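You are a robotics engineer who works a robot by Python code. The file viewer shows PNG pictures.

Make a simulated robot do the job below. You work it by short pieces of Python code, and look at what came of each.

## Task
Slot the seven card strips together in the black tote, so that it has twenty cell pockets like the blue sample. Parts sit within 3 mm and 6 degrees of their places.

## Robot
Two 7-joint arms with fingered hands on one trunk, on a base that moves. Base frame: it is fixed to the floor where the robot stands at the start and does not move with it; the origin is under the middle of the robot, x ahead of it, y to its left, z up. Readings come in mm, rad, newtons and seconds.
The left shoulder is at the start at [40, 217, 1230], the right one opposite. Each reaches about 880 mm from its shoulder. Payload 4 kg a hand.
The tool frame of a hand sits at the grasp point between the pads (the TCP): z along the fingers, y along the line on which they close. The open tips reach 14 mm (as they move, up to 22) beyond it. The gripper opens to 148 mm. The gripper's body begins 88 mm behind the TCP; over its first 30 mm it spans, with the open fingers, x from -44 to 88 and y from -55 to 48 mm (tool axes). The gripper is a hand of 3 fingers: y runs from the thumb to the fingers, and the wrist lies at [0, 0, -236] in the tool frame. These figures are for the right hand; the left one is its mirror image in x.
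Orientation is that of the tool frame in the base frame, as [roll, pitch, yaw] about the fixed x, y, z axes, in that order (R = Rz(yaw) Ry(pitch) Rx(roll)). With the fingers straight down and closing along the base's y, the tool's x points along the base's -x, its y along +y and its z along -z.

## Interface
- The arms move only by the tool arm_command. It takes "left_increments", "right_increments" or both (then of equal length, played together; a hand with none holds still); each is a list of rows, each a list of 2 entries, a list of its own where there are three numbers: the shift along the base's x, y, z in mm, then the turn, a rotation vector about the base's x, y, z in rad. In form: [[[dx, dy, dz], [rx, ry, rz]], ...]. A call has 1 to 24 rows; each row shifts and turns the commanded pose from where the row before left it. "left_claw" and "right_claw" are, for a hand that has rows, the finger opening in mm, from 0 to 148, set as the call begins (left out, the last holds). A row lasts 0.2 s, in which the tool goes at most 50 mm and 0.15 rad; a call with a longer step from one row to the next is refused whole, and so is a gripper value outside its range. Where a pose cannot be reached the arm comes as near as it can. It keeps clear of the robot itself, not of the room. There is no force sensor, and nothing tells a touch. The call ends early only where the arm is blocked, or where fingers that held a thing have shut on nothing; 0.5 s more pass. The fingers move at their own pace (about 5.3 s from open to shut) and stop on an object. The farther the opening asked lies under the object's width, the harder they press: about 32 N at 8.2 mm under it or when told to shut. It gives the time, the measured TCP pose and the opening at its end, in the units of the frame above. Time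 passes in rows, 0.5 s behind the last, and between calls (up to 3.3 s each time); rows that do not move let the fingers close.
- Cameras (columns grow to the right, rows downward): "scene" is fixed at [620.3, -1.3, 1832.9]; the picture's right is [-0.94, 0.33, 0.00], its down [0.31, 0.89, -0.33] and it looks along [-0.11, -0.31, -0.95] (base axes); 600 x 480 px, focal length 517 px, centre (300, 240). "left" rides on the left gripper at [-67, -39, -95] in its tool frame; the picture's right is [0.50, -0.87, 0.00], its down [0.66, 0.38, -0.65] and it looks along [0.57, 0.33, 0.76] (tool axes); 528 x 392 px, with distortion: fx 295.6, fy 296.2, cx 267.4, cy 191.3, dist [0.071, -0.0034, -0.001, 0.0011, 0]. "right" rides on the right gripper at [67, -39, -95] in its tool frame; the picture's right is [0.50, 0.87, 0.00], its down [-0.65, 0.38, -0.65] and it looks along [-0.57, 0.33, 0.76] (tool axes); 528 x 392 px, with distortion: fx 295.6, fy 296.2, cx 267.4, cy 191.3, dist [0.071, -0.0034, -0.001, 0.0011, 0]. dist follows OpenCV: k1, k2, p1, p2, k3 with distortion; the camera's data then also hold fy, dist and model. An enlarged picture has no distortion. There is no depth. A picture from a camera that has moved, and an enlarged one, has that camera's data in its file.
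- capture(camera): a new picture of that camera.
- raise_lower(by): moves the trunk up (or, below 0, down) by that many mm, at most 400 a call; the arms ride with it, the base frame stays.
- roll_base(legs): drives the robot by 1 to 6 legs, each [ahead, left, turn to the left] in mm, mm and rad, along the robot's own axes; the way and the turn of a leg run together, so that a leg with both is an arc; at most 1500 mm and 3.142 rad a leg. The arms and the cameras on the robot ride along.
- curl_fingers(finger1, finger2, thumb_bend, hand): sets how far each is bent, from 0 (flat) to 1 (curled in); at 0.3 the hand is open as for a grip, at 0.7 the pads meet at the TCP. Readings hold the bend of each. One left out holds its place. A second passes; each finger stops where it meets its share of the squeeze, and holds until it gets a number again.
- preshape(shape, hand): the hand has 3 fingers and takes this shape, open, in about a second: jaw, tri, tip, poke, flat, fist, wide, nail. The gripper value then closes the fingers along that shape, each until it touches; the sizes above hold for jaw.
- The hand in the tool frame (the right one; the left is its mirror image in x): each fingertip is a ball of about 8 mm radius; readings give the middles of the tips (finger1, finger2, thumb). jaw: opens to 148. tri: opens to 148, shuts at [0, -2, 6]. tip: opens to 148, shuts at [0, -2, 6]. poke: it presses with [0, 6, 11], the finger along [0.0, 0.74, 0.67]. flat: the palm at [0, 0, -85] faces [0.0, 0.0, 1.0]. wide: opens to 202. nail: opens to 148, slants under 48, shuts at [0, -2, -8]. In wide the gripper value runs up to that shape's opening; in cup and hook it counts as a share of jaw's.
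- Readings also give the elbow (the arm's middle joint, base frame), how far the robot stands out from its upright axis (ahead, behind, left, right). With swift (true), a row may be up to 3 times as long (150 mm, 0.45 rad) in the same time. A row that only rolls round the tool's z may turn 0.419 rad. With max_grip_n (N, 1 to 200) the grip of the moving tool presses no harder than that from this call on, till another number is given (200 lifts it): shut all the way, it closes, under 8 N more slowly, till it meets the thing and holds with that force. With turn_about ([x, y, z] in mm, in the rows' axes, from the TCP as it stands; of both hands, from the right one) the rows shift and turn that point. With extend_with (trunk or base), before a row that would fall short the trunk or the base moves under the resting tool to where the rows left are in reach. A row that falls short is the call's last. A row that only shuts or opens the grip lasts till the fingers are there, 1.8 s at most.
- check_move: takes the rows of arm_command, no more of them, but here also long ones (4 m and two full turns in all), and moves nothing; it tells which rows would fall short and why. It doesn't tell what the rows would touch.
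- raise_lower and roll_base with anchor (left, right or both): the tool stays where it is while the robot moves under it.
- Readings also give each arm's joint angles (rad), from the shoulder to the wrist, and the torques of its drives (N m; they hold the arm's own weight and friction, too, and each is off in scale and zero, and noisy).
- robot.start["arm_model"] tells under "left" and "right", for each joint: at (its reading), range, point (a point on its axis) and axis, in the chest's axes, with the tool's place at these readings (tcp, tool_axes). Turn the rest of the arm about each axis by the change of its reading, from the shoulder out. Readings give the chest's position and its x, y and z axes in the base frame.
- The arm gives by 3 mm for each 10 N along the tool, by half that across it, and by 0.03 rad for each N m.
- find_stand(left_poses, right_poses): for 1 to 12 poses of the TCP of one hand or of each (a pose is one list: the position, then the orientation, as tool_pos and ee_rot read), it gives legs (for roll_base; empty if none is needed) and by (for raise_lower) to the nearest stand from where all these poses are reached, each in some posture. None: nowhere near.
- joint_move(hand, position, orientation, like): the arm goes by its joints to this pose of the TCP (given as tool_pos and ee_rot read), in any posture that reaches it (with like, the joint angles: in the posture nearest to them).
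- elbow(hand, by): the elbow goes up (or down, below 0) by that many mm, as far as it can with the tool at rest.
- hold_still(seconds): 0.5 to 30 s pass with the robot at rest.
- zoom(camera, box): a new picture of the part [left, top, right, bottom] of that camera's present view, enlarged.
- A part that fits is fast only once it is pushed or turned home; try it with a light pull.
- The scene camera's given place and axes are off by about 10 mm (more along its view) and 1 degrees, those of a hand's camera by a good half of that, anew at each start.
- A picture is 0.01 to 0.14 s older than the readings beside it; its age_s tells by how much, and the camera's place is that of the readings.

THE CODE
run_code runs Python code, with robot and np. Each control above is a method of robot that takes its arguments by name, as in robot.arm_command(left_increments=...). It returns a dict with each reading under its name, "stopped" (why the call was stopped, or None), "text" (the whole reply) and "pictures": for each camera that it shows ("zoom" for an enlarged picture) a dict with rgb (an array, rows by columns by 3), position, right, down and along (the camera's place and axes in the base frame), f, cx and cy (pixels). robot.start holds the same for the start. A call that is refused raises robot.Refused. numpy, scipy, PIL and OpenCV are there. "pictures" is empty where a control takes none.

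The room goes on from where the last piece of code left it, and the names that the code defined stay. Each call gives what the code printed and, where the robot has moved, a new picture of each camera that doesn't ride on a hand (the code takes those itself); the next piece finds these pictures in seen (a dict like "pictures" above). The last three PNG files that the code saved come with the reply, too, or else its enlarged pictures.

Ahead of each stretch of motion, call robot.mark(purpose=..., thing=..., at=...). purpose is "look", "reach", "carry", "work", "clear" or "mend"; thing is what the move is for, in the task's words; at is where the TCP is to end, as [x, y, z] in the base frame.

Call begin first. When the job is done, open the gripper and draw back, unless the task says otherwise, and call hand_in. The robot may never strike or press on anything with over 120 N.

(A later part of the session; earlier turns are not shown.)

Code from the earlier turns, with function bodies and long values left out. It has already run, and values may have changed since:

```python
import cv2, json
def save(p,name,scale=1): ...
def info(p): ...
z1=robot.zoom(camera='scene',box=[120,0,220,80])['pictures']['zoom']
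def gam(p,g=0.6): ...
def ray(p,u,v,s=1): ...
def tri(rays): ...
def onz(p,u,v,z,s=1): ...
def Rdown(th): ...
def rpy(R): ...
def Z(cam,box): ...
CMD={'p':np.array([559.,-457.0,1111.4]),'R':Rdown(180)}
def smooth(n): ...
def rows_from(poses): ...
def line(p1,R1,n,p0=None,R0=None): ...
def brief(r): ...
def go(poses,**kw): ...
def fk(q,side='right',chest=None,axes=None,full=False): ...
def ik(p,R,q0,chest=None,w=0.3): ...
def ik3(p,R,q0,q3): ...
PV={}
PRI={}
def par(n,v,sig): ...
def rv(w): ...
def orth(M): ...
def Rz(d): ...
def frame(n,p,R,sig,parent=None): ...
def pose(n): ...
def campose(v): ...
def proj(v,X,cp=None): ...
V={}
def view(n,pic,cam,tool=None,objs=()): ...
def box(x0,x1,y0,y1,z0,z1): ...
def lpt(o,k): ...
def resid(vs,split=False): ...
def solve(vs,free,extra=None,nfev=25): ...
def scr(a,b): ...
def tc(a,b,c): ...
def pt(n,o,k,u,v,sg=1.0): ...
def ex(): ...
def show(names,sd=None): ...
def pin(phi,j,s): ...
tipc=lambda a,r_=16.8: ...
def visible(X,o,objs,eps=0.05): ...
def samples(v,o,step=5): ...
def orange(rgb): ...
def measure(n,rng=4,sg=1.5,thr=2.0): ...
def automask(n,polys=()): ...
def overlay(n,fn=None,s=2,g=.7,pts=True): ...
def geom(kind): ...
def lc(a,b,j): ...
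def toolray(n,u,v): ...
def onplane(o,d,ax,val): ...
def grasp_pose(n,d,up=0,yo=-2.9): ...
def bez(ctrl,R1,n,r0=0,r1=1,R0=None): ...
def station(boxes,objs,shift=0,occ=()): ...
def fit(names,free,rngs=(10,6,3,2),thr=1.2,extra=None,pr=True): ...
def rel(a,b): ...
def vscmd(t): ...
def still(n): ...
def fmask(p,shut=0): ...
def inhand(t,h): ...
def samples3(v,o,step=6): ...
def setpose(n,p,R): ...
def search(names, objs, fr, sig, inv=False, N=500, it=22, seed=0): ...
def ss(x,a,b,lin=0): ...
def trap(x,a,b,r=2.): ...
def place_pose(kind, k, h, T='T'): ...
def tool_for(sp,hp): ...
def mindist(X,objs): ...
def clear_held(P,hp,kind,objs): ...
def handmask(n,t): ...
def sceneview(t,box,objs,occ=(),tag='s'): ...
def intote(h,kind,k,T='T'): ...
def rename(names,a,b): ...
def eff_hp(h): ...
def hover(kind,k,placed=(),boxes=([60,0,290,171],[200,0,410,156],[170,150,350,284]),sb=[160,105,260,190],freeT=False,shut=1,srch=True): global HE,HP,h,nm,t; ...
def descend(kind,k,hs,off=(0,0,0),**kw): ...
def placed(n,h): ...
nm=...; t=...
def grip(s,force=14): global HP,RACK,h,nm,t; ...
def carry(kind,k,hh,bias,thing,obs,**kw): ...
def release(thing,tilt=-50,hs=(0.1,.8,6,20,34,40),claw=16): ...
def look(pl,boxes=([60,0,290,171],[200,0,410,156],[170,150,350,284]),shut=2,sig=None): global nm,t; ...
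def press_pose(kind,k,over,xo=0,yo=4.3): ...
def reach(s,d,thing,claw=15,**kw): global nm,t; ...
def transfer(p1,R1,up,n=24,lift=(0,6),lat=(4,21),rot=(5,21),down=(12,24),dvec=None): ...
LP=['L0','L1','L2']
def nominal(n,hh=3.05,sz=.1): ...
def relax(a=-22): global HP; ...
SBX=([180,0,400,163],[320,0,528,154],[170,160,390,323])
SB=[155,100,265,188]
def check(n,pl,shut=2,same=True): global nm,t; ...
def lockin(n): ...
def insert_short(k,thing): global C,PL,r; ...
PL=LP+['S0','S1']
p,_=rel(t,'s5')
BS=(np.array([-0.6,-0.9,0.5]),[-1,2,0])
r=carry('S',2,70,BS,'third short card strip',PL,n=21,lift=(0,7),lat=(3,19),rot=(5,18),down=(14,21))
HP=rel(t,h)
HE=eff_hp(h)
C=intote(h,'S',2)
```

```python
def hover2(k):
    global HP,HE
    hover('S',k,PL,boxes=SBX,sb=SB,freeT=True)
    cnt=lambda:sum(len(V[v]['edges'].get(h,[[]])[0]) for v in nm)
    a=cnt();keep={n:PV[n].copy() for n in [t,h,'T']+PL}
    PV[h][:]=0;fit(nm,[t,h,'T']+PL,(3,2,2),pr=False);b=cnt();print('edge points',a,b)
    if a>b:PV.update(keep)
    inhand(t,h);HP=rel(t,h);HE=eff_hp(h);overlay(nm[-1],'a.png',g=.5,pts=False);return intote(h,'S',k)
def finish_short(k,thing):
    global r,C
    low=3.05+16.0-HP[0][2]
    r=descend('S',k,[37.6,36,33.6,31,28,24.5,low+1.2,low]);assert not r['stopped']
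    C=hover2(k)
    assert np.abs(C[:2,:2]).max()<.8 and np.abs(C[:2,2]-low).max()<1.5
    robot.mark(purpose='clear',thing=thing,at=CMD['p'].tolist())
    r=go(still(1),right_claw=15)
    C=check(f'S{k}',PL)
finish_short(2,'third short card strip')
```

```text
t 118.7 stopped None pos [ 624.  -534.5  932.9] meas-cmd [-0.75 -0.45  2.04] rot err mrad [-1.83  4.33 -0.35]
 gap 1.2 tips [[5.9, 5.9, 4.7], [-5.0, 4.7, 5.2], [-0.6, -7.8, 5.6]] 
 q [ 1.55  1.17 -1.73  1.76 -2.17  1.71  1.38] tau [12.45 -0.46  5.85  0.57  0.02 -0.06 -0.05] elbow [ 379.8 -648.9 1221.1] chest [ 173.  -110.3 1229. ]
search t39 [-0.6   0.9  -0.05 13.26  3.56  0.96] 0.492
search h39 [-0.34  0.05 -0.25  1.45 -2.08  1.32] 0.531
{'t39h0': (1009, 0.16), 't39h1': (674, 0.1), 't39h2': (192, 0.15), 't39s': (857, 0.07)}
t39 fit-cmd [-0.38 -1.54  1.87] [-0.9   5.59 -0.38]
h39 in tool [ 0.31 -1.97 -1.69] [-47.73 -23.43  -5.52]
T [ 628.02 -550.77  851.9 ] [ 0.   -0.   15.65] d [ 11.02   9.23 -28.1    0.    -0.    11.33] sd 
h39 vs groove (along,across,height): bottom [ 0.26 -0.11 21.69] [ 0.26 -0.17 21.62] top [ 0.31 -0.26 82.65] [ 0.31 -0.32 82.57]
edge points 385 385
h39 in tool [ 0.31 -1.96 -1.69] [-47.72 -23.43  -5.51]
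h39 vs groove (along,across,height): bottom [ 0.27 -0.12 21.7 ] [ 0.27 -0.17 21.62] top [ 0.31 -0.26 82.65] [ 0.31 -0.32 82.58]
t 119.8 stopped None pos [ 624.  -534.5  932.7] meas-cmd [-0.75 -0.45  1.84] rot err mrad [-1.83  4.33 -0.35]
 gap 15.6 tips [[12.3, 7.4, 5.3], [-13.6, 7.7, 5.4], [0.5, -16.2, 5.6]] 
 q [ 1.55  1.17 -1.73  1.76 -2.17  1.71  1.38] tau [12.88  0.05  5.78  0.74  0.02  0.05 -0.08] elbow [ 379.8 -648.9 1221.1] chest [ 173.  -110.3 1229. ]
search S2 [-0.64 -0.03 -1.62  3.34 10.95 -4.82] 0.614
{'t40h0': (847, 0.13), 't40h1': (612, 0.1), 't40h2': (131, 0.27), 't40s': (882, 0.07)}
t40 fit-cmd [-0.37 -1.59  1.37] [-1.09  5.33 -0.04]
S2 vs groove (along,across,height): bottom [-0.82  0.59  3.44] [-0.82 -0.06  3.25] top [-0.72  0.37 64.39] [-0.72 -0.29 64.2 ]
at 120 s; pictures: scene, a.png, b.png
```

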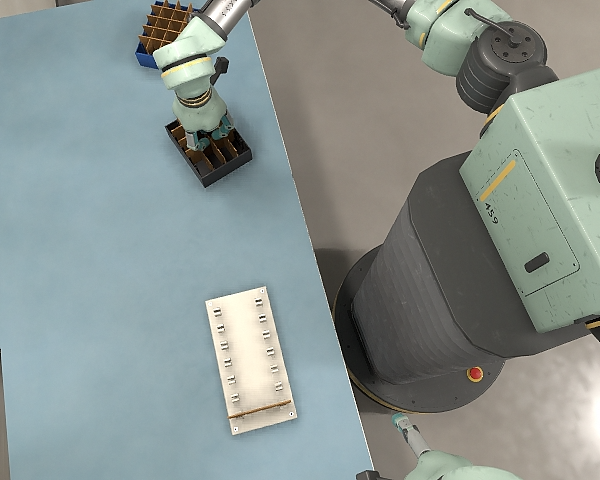

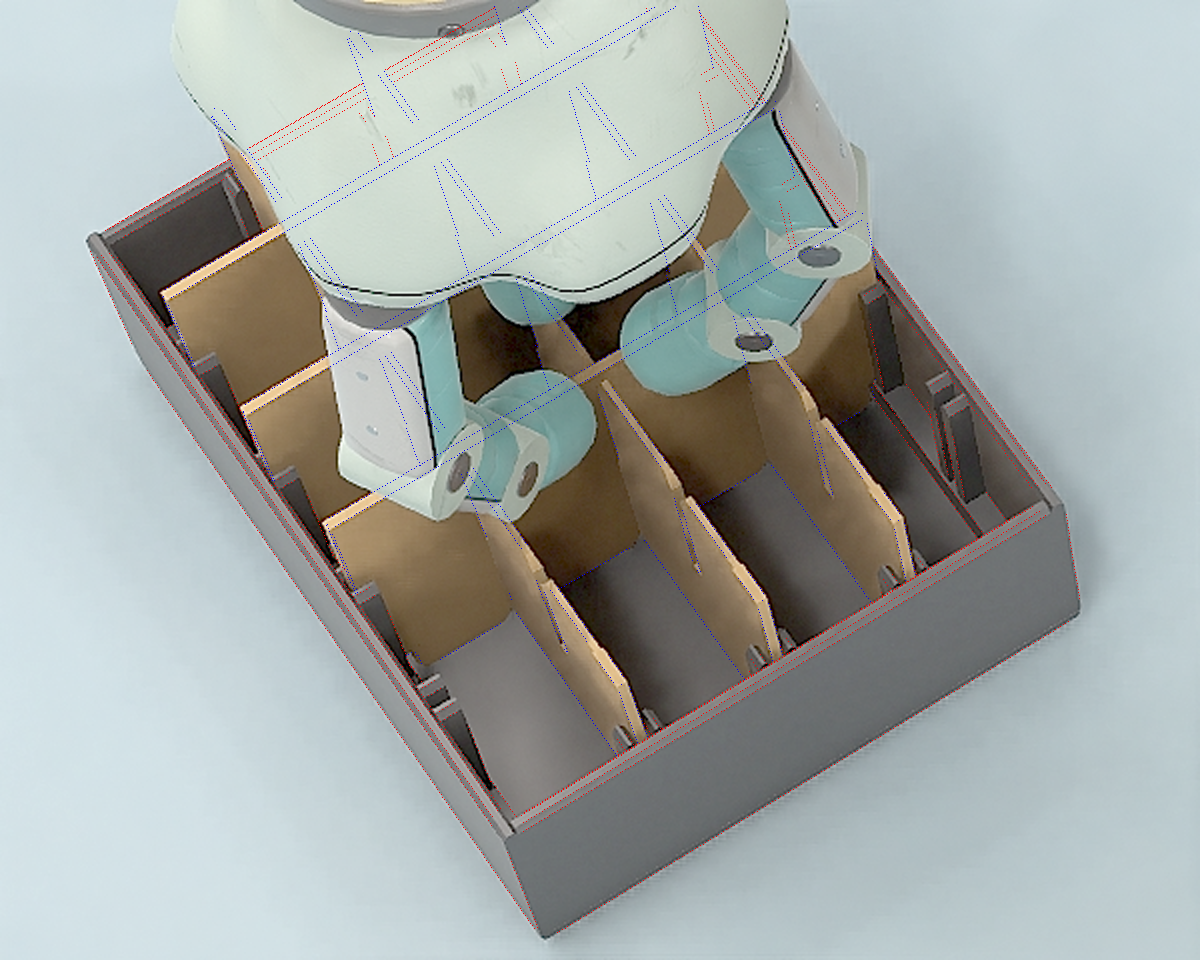

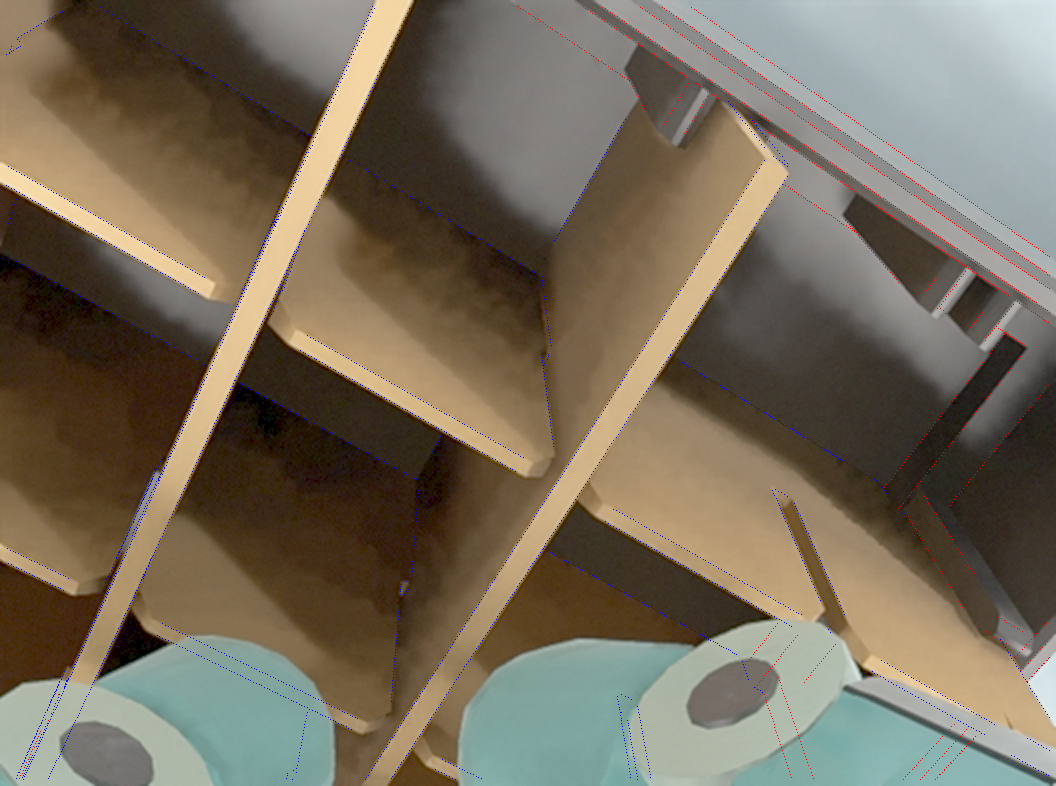

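```python
lockin('S2');PV['S2'][0]=-.1;PL=LP+['S0','S1','S2'];fit(nm,[t,'T']+PL,(3,2));intote('S2','S',2)
r=reach('s7',7.2,'fourth short card strip',n=22,lift=(0,4),lat=(1,16),rot=(2,16),down=(13,22))
p,_=rel(t,'s7');assert abs(p[1]+2.4)<1.2 and abs(p[0])<2 and -3<p[2]<.8
r=grip('s7');assert -6<HP[0][2]<-.8
relax(-35);BS=(np.array([-0.6,-0.9,0.5]),[0,1,-1])
r=carry('S',3,70,BS,'fourth short card strip',PL,n=21,lift=(0,7),lat=(3,19),rot=(5,18),down=(14,21))
assert not r['stopped']
C=hover2(3);overlay(nm[0],'b.png',g=.5)
```

```text
{'t40h0': (851, 0.14), 't40h1': (615, 0.1), 't40h2': (131, 0.23), 't40s': (899, 0.08)}
S2 vs groove (along,across,height): bottom [-0.3  0.6  3.1] [-0.3  -0.13  3.1 ] top [-0.3   0.43 64.06] [-0.31 -0.29 64.06]
every row is in reach
right fingertips at the last pose, as now bent (base frame): [[675.0, -2.0, 915.0], [701.0, -3.0, 915.0], [686.0, -26.0, 914.0]]
t 125.3 stopped None pos [687.6 -11.  920.9] meas-cmd [-0.8  -1.46  1.29] rot err mrad [-2.44  4.23  2.22]
 gap 15.3 tips [[13.4, 7.1, 4.6], [-13.6, 7.7, 5.4], [0.1, -15.9, 5.9]] 
 q [ 1.42 -0.06 -1.56  1.19 -2.28  1.81  2.34] tau [19.67 -1.26  5.11  1.85  0.2   0.06 -0.06] elbow [ 568.2 -275.5 1175.9] chest [ 173.5 -107.2 1230.2]
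search t41 [-0.03  0.45  0.13 -6.49 -2.67  2.63] 0.506
{'t41h0': (185, 0.17), 't41h1': (62, 0.09), 't41h2': (104, 0.13)}
t41 fit-cmd [-0.57 -1.42  0.75] [-3.28  2.63  2.59]
s7 in tool [-0.48 -1.36 -0.42] [-1.49 -2.51  0.01]
t 126.7 stopped None pos [687.6 -11.2 920.9] meas-cmd [-0.8  -1.66  1.29] rot err mrad [-2.44  4.23  2.22]
 gap 0.2 tips [[5.9, 5.2, 5.2], [-5.7, 4.6, 5.0], [0.1, -8.5, 6.3]] 
 q [ 1.42 -0.06 -1.56  1.19 -2.28  1.81  2.34] tau [19.18 -1.73  5.33  1.48  0.15  0.06 -0.07] elbow [ 568.2 -275.5 1175.9] chest [ 173.5 -107.3 1230.2]
search h42 [ 0.09  0.36 -0.99 27.63 -7.55 -0.61] 0.498
{'t42h0': (189, 0.15), 't42h1': (58, 0.05), 't42h2': (122, 0.17)}
h42 in tool [-0.53 -2.08 -1.36] [-32.32 -10.74   0.76]
[467. 467. 467. 464. 451. 430. 399. 359. 312. 264. 216. 169. 123.  79.  45.  24.  18.  13.   9.   6.   5.]
every row is in reach
right fingertips at the last pose, as now bent (base frame): [[609.0, -505.0, 976.0], [620.0, -502.0, 976.0], [618.0, -516.0, 976.0]]
t 132.1 stopped None pos [ 614.4 -507.6  980.4] meas-cmd [-1.69 -0.33 -0.52] rot err mrad [-1.34 -0.14 -4.33]
 gap 0.2 tips [[5.9, 5.2, 5.2], [-5.7, 4.6, 5.0], [0.1, -8.5, 6.3]] 
 q [ 1.64  1.18 -1.7   1.86 -2.18  1.84  1.41] tau [12.3  -1.57  6.08  0.91  0.    0.   -0.04] elbow [ 375.8 -651.8 1239.3] chest [ 173.8 -110.8 1228.8]
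search t43 [-0.54  0.26  0.3  -2.04  2.21  0.5 ] 0.573
search h43 [-0.03  0.28 -0.03 13.74  0.46 -6.8 ] 0.543
{'t43h0': (739, 0.15), 't43h1': (230, 0.09), 't43h2': (126, 0.14), 't43s': (927, 0.08)}
t43 fit-cmd [-0.69 -1.19  0.25] [-0.73  0.06 -2.96]
h43 in tool [-0.5  -2.21 -1.36] [-50.17 -10.48   7.22]
T [ 628.03 -550.78  851.9 ] [ 0.    0.   15.65] d [ 11.03   9.22 -28.1    0.     0.01  11.42] sd 
h43 vs groove (along,across,height): bottom [-0.19  1.33 69.72] [-0.19  0.4  69.78] top [ -0.23   0.47 130.67] [ -0.23  -0.46 130.73]
edge points 415 335
h43 in tool [-0.5  -2.21 -1.36] [-50.17 -10.48   7.22]
h43 vs groove (along,across,height): bottom [-0.19  1.33 69.72] [-0.19  0.4  69.78] top [ -0.23   0.47 130.67] [ -0.23  -0.46 130.73]
at 132 s; pictures: scene, a.png, b.png
```

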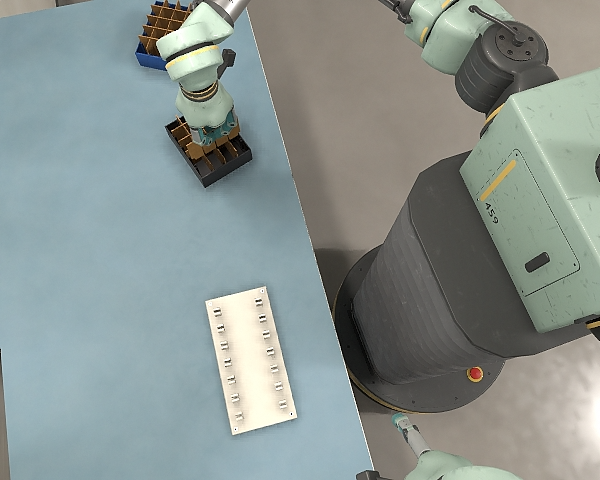

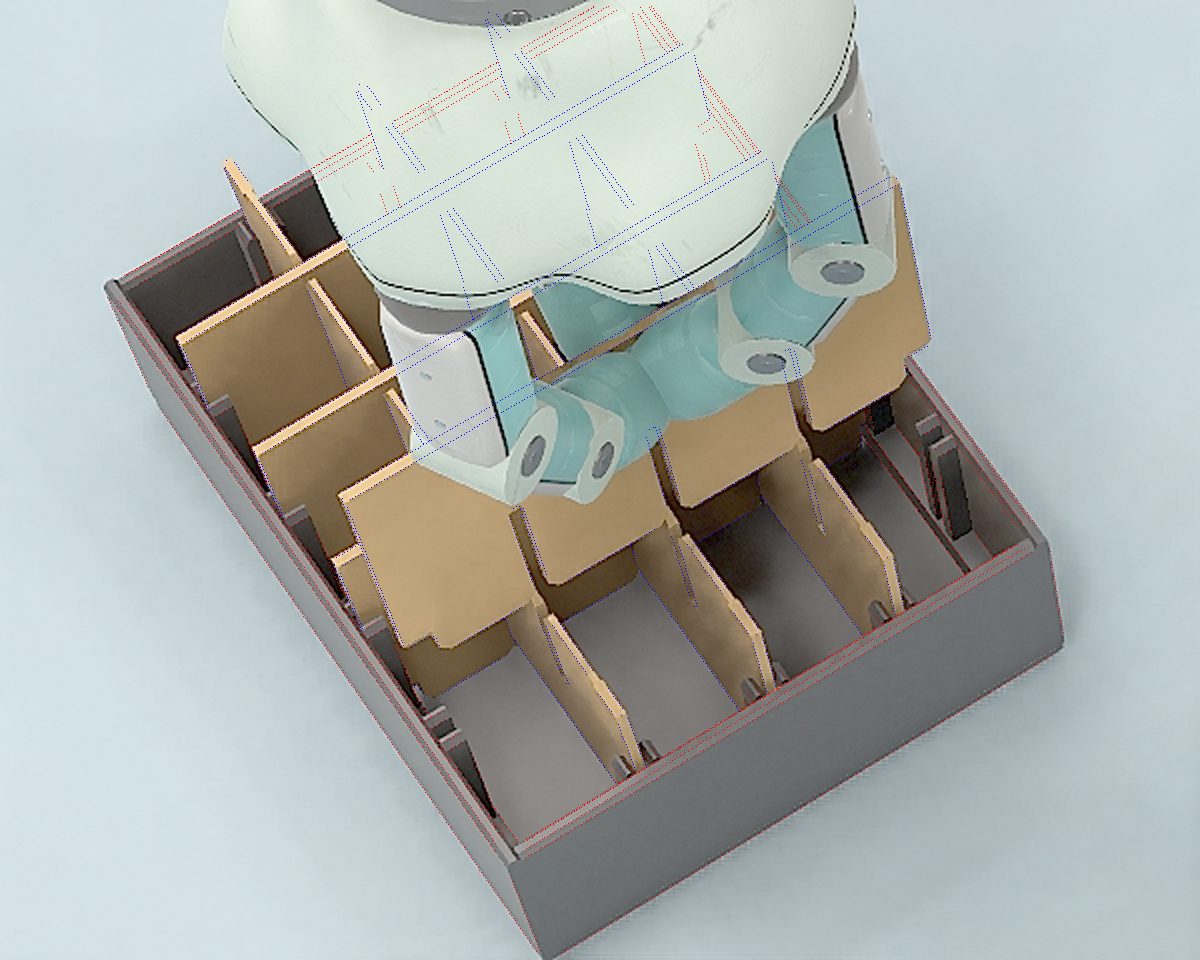

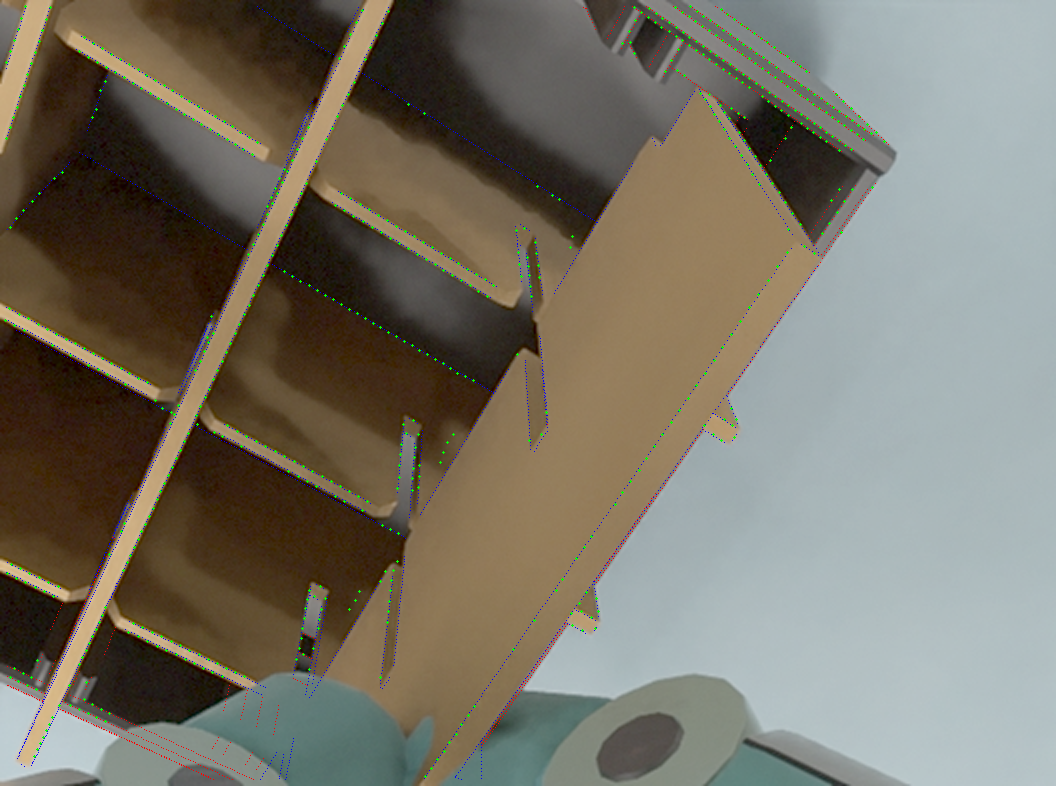

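```python
robot.mark(purpose='work',thing='fourth short card strip',at=tool_for(place_pose('S',3,20.5),HE)[0].tolist())
r=descend('S',3,[68,65.5,63,60,55.5,50,44.5,40.5,38]);assert not r['stopped']
C=hover2(3)
assert np.abs(C[:2,:2]).max()<1.1 and np.abs(C[:2,2]-38).max()<1.5
finish_short(3,'fourth short card strip')
```

```text
t 134.3 stopped None pos [ 615.6 -508.2  950.6] meas-cmd [-0.69 -0.96  1.47] rot err mrad [ 3.14 -0.6  -3.58]
 gap 0.2 tips [[5.9, 5.2, 5.2], [-5.7, 4.6, 5.0], [0.1, -8.5, 6.3]] 
 q [ 1.57  1.17 -1.71  1.86 -2.2   1.76  1.45] tau [12.23 -0.13  5.77  1.11  0.   -0.05 -0.03] elbow [ 379.9 -651.2 1224.2] chest [ 173.8 -110.8 1228.8]
search t44 [-0.51  0.24  0.16 -5.98 -2.03  0.12] 0.556
search h44 [-0.09 -0.02  0.02 -0.19 -0.06  0.29] 0.534
{'t44h0': (845, 0.14), 't44h1': (374, 0.07), 't44h2': (125, 0.12), 't44s': (785, 0.08)}
t44 fit-cmd [-0.6  -1.36  0.95] [ 1.08 -0.19 -1.81]
h44 in tool [-0.52 -2.17 -1.27] [-50.88 -10.08   7.61]
T [ 628.03 -550.78  851.9 ] [ 0.    0.   15.65] d [ 11.03   9.22 -28.1    0.     0.01  11.42] sd 
h44 vs groove (along,across,height): bottom [ 0.07 -0.05 38.58] [ 0.07  0.03 38.61] top [ 0.05 -0.2  99.53] [ 0.05 -0.11 99.56]
edge points 425 425
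h44 in tool [-0.52 -2.17 -1.27] [-50.88 -10.08   7.61]
h44 vs groove (along,across,height): bottom [ 0.07 -0.05 38.58] [ 0.07  0.03 38.61] top [ 0.05 -0.2  99.53] [ 0.05 -0.11 99.56]
t 136.3 stopped None pos [ 615.3 -508.3  932.1] meas-cmd [-0.9  -1.19  1.25] rot err mrad [ 5.52 -0.24 -2.83]
 gap 0.2 tips [[5.9, 5.2, 5.2], [-5.7, 4.6, 5.0], [0.1, -8.5, 6.3]] 
 q [ 1.52  1.16 -1.7   1.85 -2.21  1.72  1.47] tau [12.37  0.5   5.75  0.75  0.02 -0.06 -0.08] elbow [ 381.2 -649.1 1218.3] chest [ 173.8 -110.8 1228.8]
search t45 [-0.41 -0.13  0.29  3.59  5.16 -2.48] 0.506
search h45 [-0.05  0.   -0.12 -2.93  3.39 -1.35] 0.563
{'t45h0': (752, 0.13), 't45h1': (431, 0.08), 't45h2': (136, 0.14), 't45s': (697, 0.08)}
t45 fit-cmd [-0.39 -0.8   1.57] [ 2.45 -0.57 -0.99]
h45 in tool [-0.56 -2.12 -1.15] [-49.52  -7.41   8.74]
T [ 628.03 -550.79  851.9 ] [ 0.    0.   15.65] d [ 11.03   9.21 -28.1    0.     0.01  11.36] sd 
h45 vs groove (along,across,height): bottom [ 0.27  0.53 20.92] [ 0.27  0.5  20.71] top [ 0.38  0.54 81.87] [ 0.38  0.51 81.66]
edge points 387 387
h45 in tool [-0.56 -2.12 -1.15] [-49.52  -7.41   8.74]
h45 vs groove (along,across,height): bottom [ 0.27  0.53 20.92] [ 0.27  0.5  20.71] top [ 0.38  0.54 81.87] [ 0.38  0.51 81.66]
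t 137.6 stopped None pos [ 615.2 -508.6  931.9] meas-cmd [-1.   -1.49  1.05] rot err mrad [ 5.52 -0.24 -2.83]
 gap 16.2 tips [[12.9, 8.3, 6.4], [-13.8, 7.1, 5.5], [-0.1, -15.0, 4.6]] 
 q [ 1.52  1.16 -1.7   1.85 -2.21  1.72  1.47] tau [12.74  0.17  5.75  1.    0.05  0.02 -0.06] elbow [ 381.2 -649.1 1218.3] chest [ 173.8 -110.8 1228.8]
search S3 [-0.49  0.03 -1.55  2.99  7.82  0.65] 0.615
{'t46h0': (827, 0.12), 't46h1': (388, 0.08), 't46h2': (72, 0.2), 't46s': (730, 0.07)}
t46 fit-cmd [-0.57 -1.13  1.16] [ 2.29 -0.6  -0.91]
S3 vs groove (along,across,height): bottom [-0.47  0.34  3.14] [-0.47  0.22  3.21] top [-0.51  0.16 64.09] [-0.51  0.05 64.17]
at 138 s; pictures: scene, a.png, b.png
```

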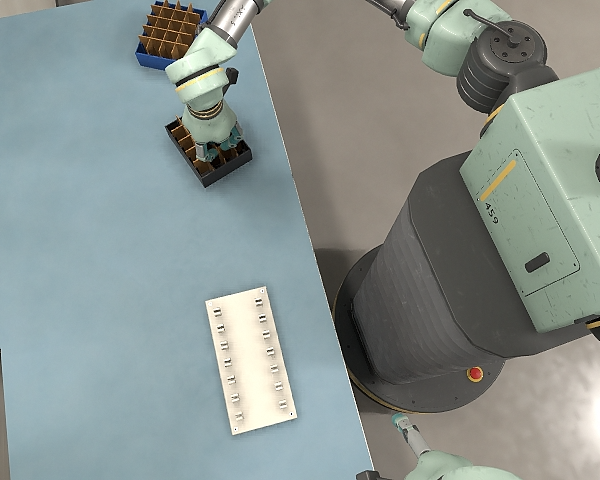

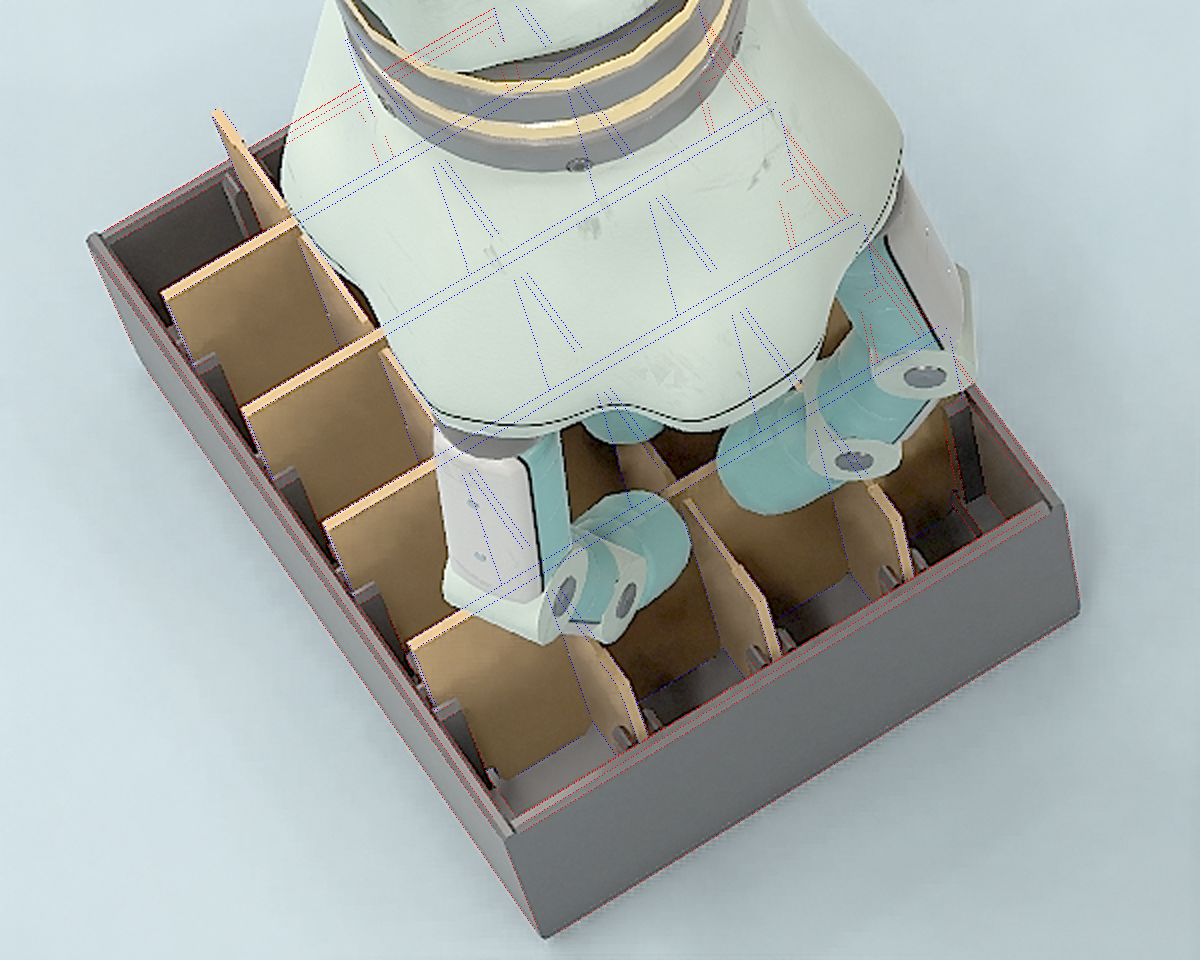

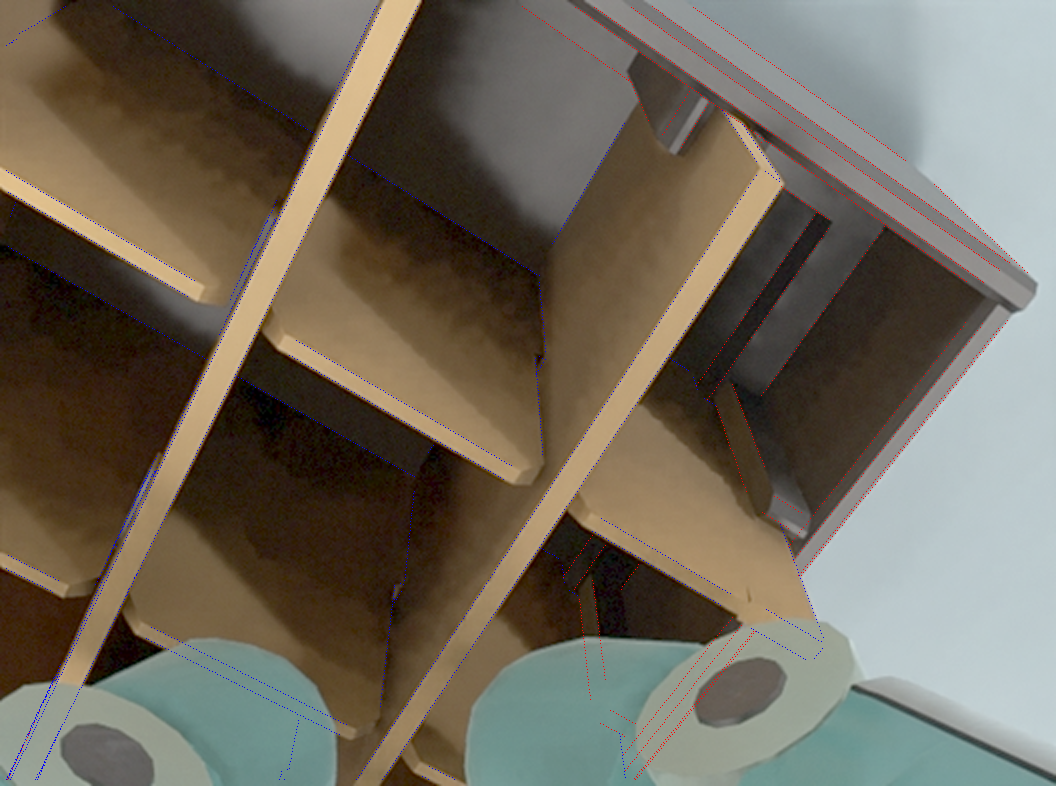

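```python
lockin('S3');PL=LP+['S0','S1','S2','S3']
g=np.array([525,-520,1060.])
P=bez([CMD['p'],CMD['p']+[0,0,110],g],Rdown(180),11,r0=.15)
ck=robot.check_move(right_increments=rows_from(P));print(ck['text']);assert 'every row' in ck['text']
robot.mark(purpose='clear',thing='black tote with the card strips',at=g.tolist())
r=go(P,right_claw=148)
cf=robot.capture(camera='right')['pictures']['right'];save(gam(cf),'c.png',2)
view('fin',Z('scene',[155,95,270,190]),'scene',objs=['T']+PL);fit(['fin'],['T']+PL,(2,2));show(['T'])
for n in PL:intote(n,n[0],int(n[1]))
overlay('fin','a.png',g=.6,pts=False)
zb2=Z('scene',[120,0,220,80]);print('blue sample shift px',cv2.phaseCorrelate(z1['rgb'].mean(2),zb2['rgb'].mean(2)))
save(Z('scene',[80,0,320,192]),'b.png',2)
```

```text
every row is in reach
right fingertips at the last pose, as now bent (base frame): [[512.0, -513.0, 1055.0], [538.0, -513.0, 1055.0], [524.0, -536.0, 1056.0]]
t 140.2 stopped None pos [ 524.9 -519.3 1059.8] meas-cmd [-0.1  0.7 -0.2] rot err mrad [1.59 1.   0.41]
 gap 147.7 tips [[71.0, 40.4, 6.3], [-70.3, 41.1, 6.3], [-0.2, -81.8, 5.9]] 
 q [ 1.8   1.41 -1.59  2.12 -2.17  2.14  1.56] tau [ 9.13 -3.06  5.35 -0.54  0.16  0.09 -0.02] elbow [ 300.  -681.4 1252.5] chest [ 172.3 -109.4 1229.8]
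{'fin': (1316, 0.07)}
T [ 628.03 -550.77  851.9 ] [ 0.    0.   15.66] d [ 11.03   9.23 -28.1    0.     0.    11.51] sd 
L0 vs groove (along,across,height): bottom [-0.16  0.28  3.05] [-0.16  0.31  3.05] top [-0.16  0.1  64.01] [-0.16  0.12 64.01]
L1 vs groove (along,across,height): bottom [-0.15  0.2   3.05] [-0.15  0.45  3.06] top [-0.15 -0.34 64.01] [-0.15 -0.09 64.01]
L2 vs groove (along,across,height): bottom [0.05 0.28 3.05] [0.05 0.44 3.05] top [ 0.05 -0.43 64.  ] [ 0.05 -0.27 64.  ]
S0 vs groove (along,across,height): bottom [-0.16 -0.15  3.06] [-0.16  0.07  3.04] top [-0.15 -0.19 64.01] [-0.15  0.02 64.  ]
S1 vs groove (along,across,height): bottom [-0.11  0.14  3.05] [-0.11  0.18  3.05] top [-0.11  0.11 64.01] [-0.11  0.15 64.  ]
S2 vs groove (along,across,height): bottom [-0.25  0.26  3.04] [-0.25 -0.18  3.06] top [-0.26  0.15 63.99] [-0.26 -0.29 64.02]
S3 vs groove (along,across,height): bottom [-0.43  0.27  3.05] [-0.43  0.2   3.05] top [-0.43  0.09 64.01] [-0.43  0.02 64.  ]
blue sample shift px ((-0.00795699561820129, -0.0016463471526151352), 0.9488259977304626)
at 140 s; pictures: scene, c.png, a.png, b.png
```

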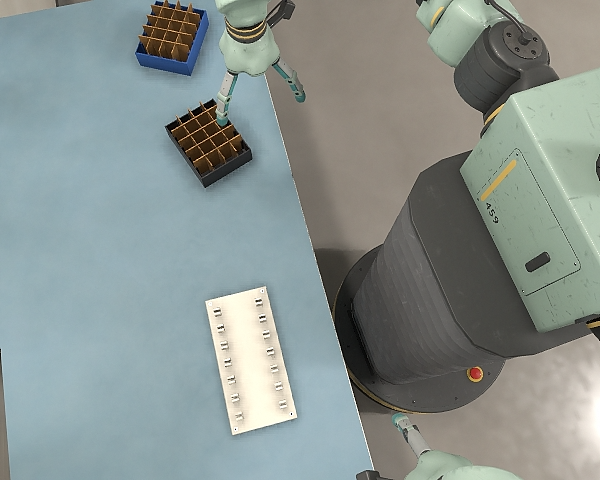

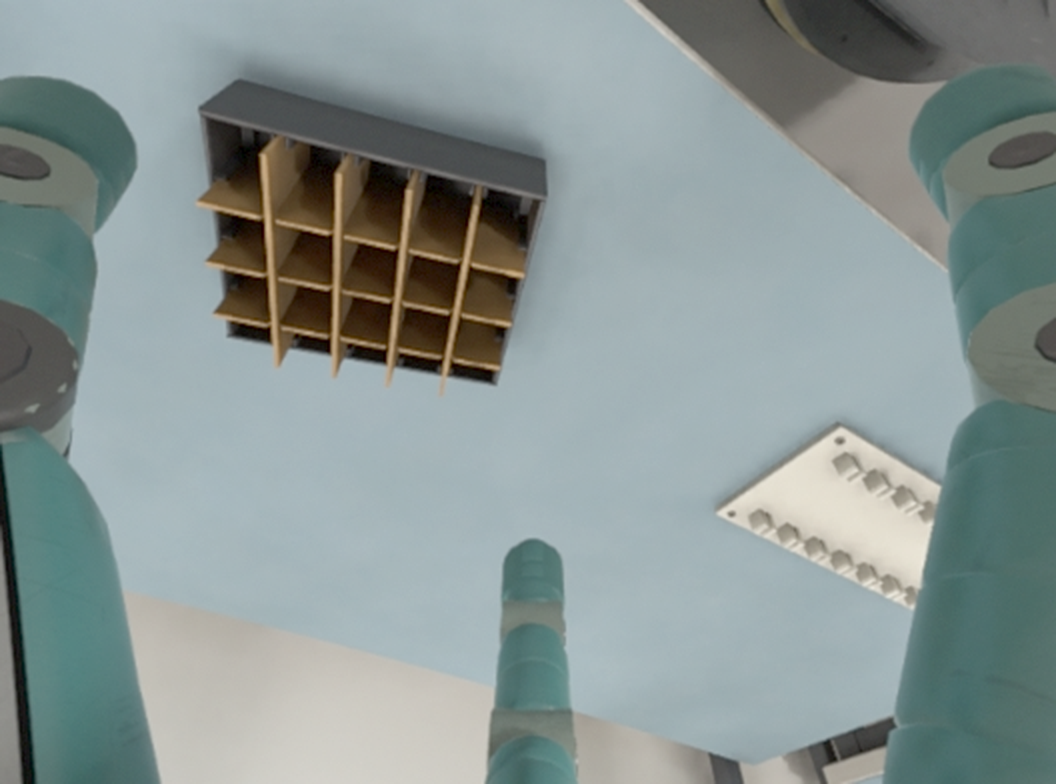

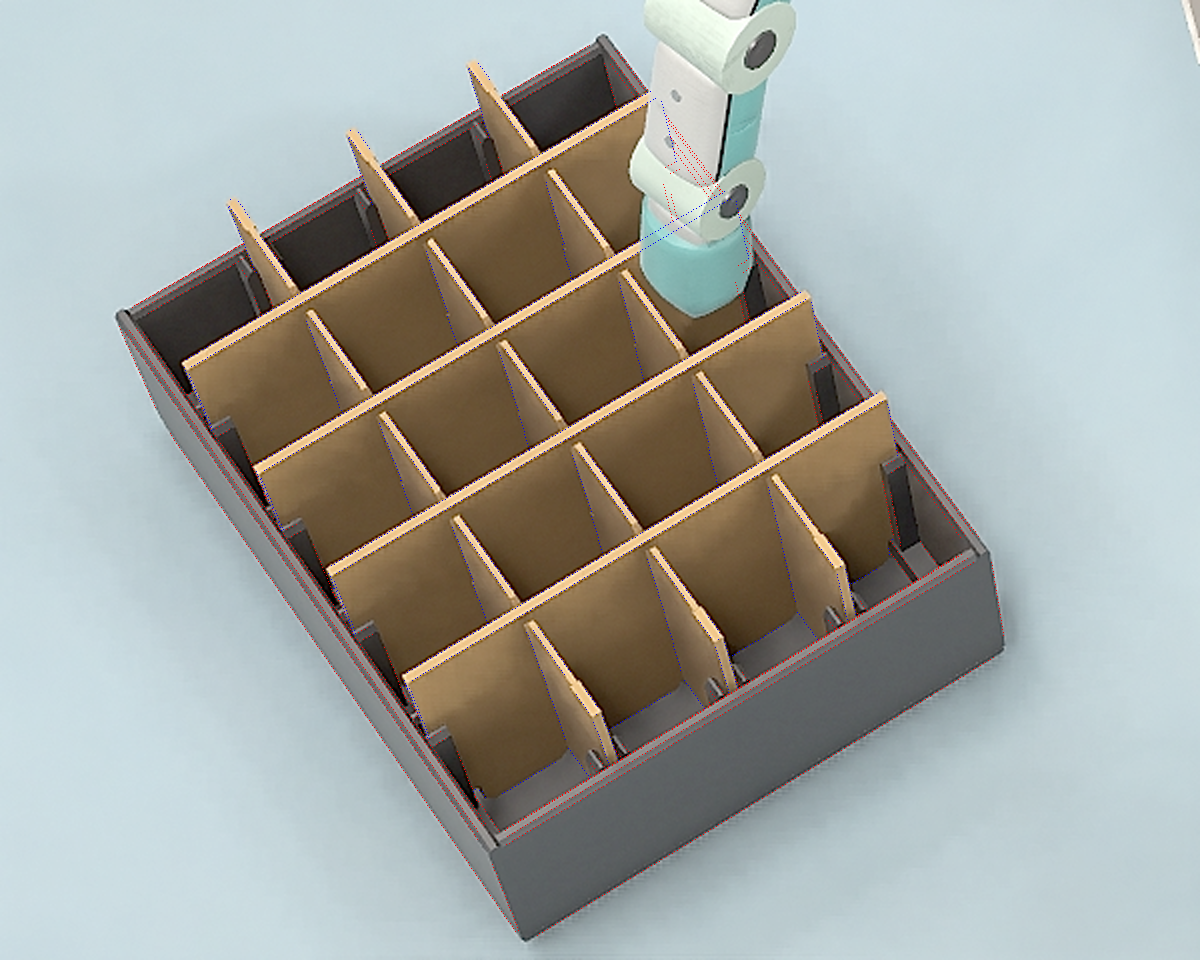

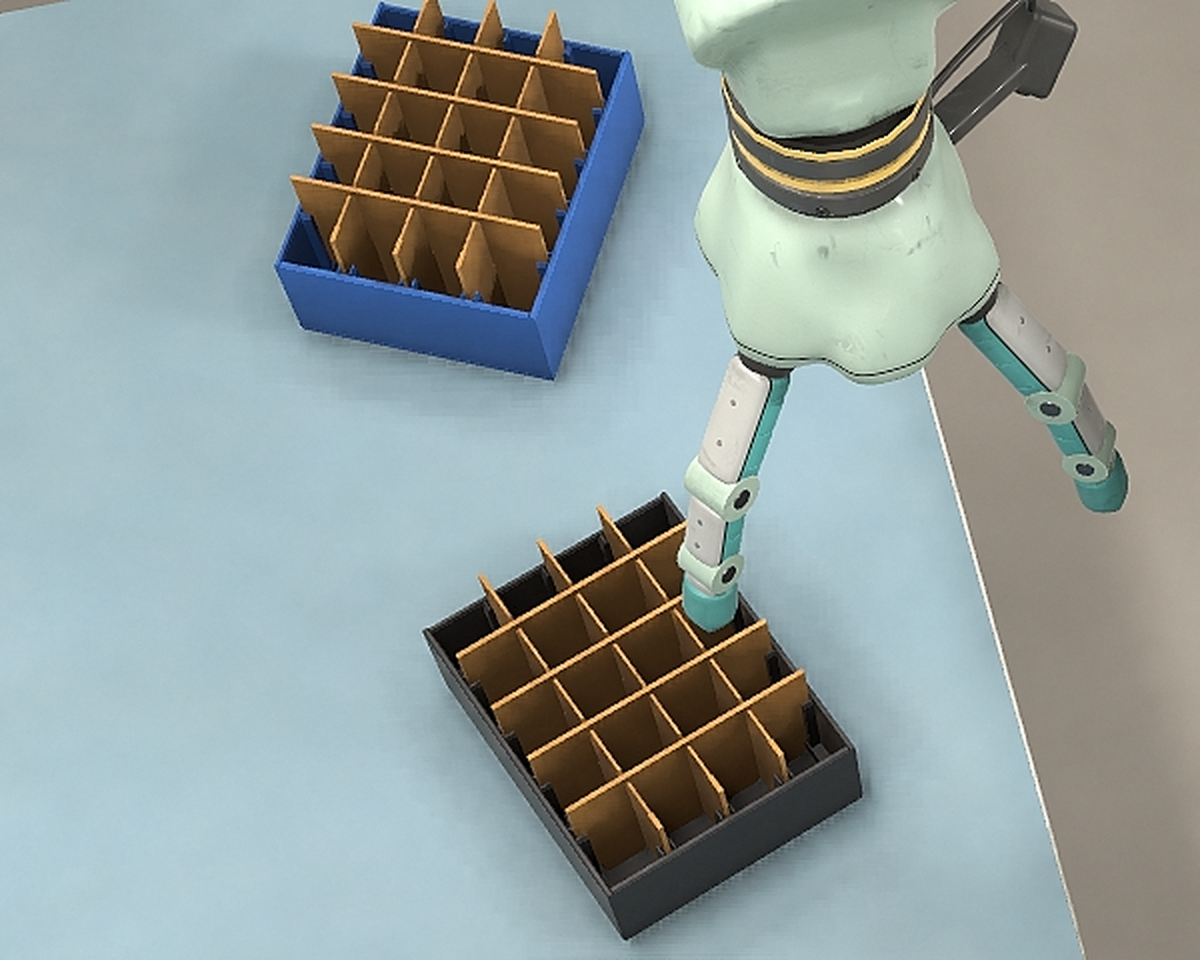

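```python
t,nm=station([[90,35,300,205]],['T']+PL,0);V[nm[0]]['mask']=None
search(nm,['T']+PL,t,[.7,.7,.7,3,3,3],inv=True);fit(nm,[t],(3,2))
for n in PL:PRI[n][1][:]=[3,3,3,50,50,50]
handmask('fin',t);fit(nm+['fin'],[t,'T']+PL,(3,2))
for n in PL:intote(n,n[0],int(n[1]))
view('blue',zb2,'scene');frame('B',[630,-860,851.9],Rz(-32),[50,50,.1,.1,.1,200])
for a in[(1,1,1,90,318),(-1,1,1,400,380),(-1,-1,1,515,62),(1,-1,1,218,3),(1,1,0,124,394),(-1,1,0,424,457)]:V['blue']['pts'].append(('B',tc(*a[:3]),np.array(a[3:],float),1))
par('bh',[60],[20])
for sx,k,u,v_ in[(1,3,110,213),(-1,3,407,273),(1,2,135,151),(-1,2,430,208),(1,1,159,89),(-1,1,453,147),(1,0,183,29),(-1,0,475,86)]:
    V['blue']['pts'].append(('B',(lambda sx=sx,k=k:np.array([sx*55.45,(k-1.5)*28,PV['bh'][0]])),np.array([u,v_],float),1))
sd=solve(['blue'],['B','bh']);show(['bh'],sd);overlay(nm[0],'a.png',g=.6,pts=False)
```

```text
search t47 [-3.01  2.57 -1.49  8.6  13.04  5.1 ] 0.647
{'t47h0': (855, 0.33)}
{'t47h0': (871, 0.26), 'fin': (1155, 0.08)}
L0 vs groove (along,across,height): bottom [-0.81  0.38  3.26] [-0.81  0.45  3.21] top [-0.79  0.08 64.22] [-0.79  0.15 64.17]
L1 vs groove (along,across,height): bottom [-0.83  0.34  3.23] [-0.83  0.71  3.19] top [-0.81 -0.41 64.18] [-0.81 -0.04 64.14]
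L2 vs groove (along,across,height): bottom [-0.25  0.4   3.21] [-0.25  0.64  3.3 ] top [-0.29 -0.48 64.16] [-0.29 -0.25 64.25]
S0 vs groove (along,across,height): bottom [-0.59 -1.28  4.07] [-0.6  -1.47  2.95] top [ 0.03  0.26 65.  ] [ 0.02  0.07 63.88]
S1 vs groove (along,across,height): bottom [-1.57  0.15  3.45] [-1.57  0.08  3.19] top [-1.42  0.32 64.4 ] [-1.42  0.25 64.14]
S2 vs groove (along,across,height): bottom [-0.41  0.1   3.31] [-0.41 -0.66  3.14] top [-0.31  0.4  64.27] [-0.31 -0.37 64.09]
S3 vs groove (along,across,height): bottom [-0.5   0.51  3.58] [-0.5   0.31  3.3 ] top [-0.34  0.35 64.53] [-0.34  0.15 64.25]
bh [64.03] sd [0.26]
at 140 s; pictures: a.png
```

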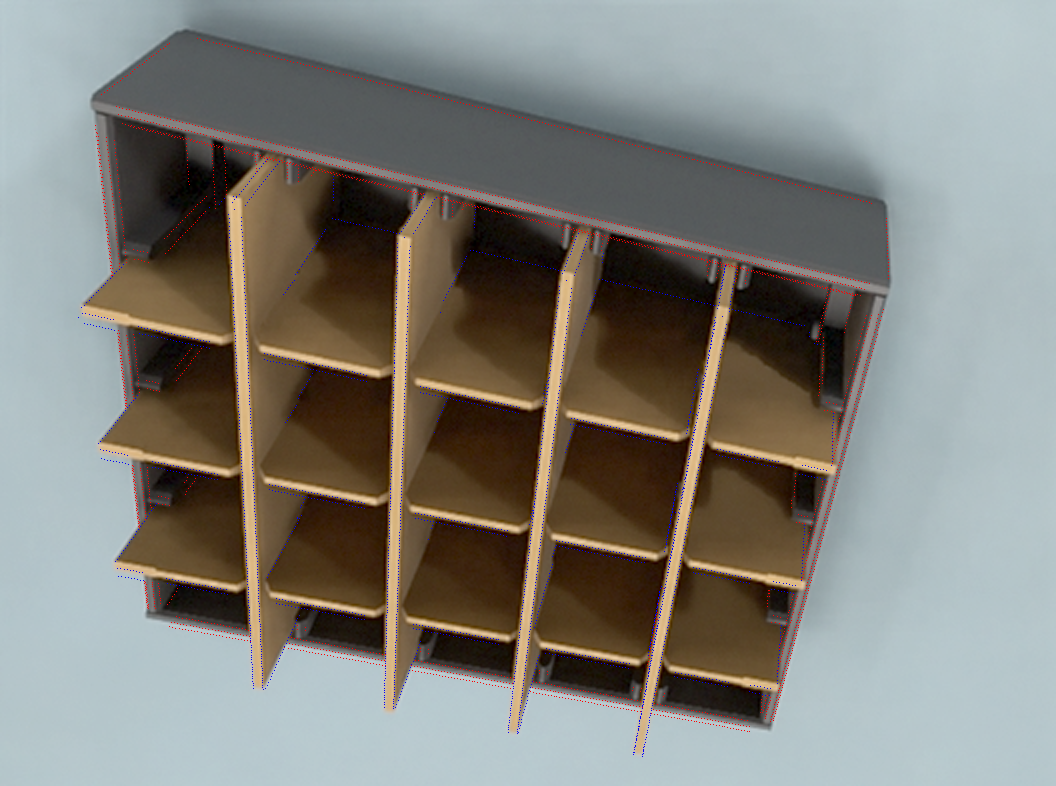

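```python
for n in PL:nominal(n)
fit(['fin'],['T']+PL,(2,2))
v=nm[0];V[v]['edges']={};PV[t][:]=0
for a in[('L0','n',82,311),('L0','f',834,470),('L2','n',115,568),('L2','f',778,686),('S0','n',235,198),('S0','f',259,690),('S3','f',639,753),('S2','n',567,272)]:pt(v,*a)
solve([v],[t]);V[v]['pts']=[];fit(nm,[t],(2,2));vscmd(t)
for n in PL:PRI[n][1][:]=[3,3,3,50,50,50]
fit(nm+['fin'],[t,'T']+PL,(2,2))
for n in PL:intote(n,n[0],int(n[1]))
overlay(v,'a.png',g=.6,pts=False)
```

```text
{'fin': (1196, 0.07)}
{'t47h0': (1103, 0.21)}
t47 fit-cmd [-0.6  -0.92  0.64] [0.15 1.1  1.73]
{'t47h0': (1129, 0.23), 'fin': (1190, 0.07)}
L0 vs groove (along,across,height): bottom [-0.1   0.26  3.07] [-0.1   0.31  3.26] top [-0.18  0.07 64.03] [-0.18  0.12 64.21]
L1 vs groove (along,across,height): bottom [-0.13  0.18  3.11] [-0.13  0.53  3.22] top [-0.17 -0.4  64.06] [-0.17 -0.06 64.17]
L2 vs groove (along,across,height): bottom [0.11 0.28 3.12] [0.11 0.52 3.24] top [ 0.06 -0.5  64.07] [ 0.06 -0.25 64.19]
S0 vs groove (along,across,height): bottom [-0.21 -0.4   3.18] [-0.21 -0.11  3.07] top [-0.16 -0.18 64.13] [-0.16  0.11 64.03]
S1 vs groove (along,across,height): bottom [-0.22  0.07  3.41] [-0.22 -0.01  3.05] top [-0.02  0.26 64.36] [-0.02  0.18 64.  ]
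S2 vs groove (along,across,height): bottom [-0.33  0.42  3.25] [-0.33 -0.32  3.16] top [-0.28  0.38 64.2 ] [-0.28 -0.36 64.11]
S3 vs groove (along,across,height): bottom [-0.48  0.52  3.57] [-0.48  0.34  3.36] top [-0.37  0.36 64.52] [-0.37  0.18 64.32]
at 140 s; pictures: a.png
```

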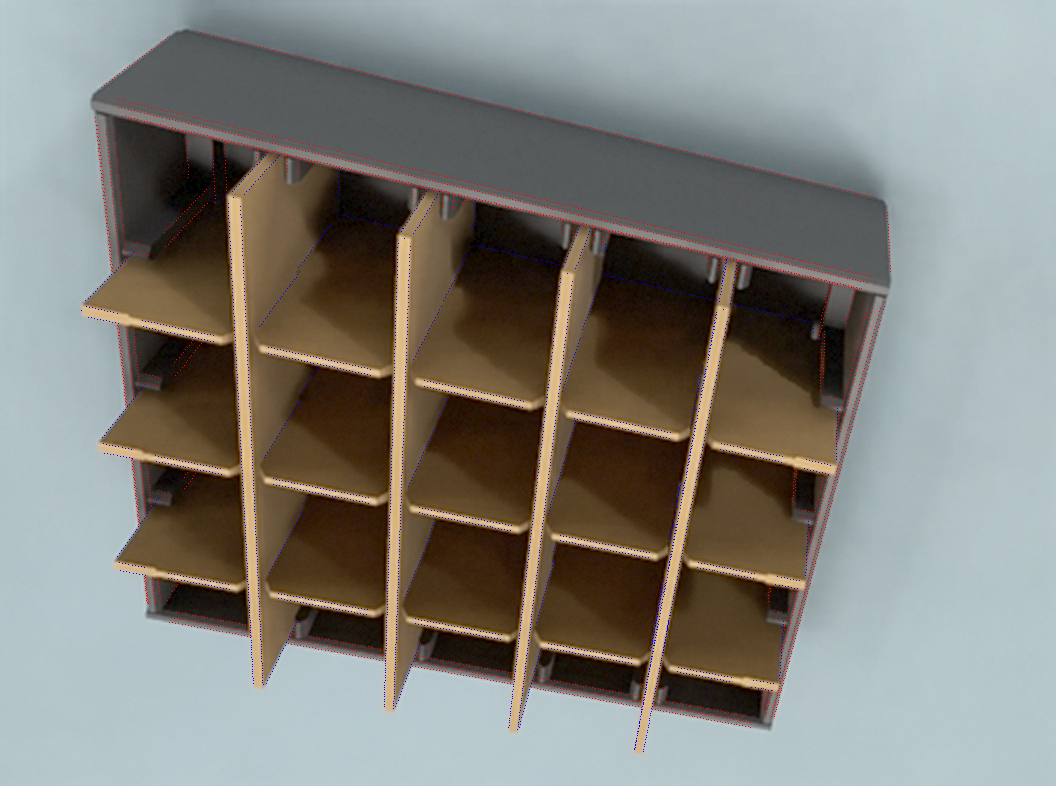

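Request:
hand_in()

```text
Handed in.
```

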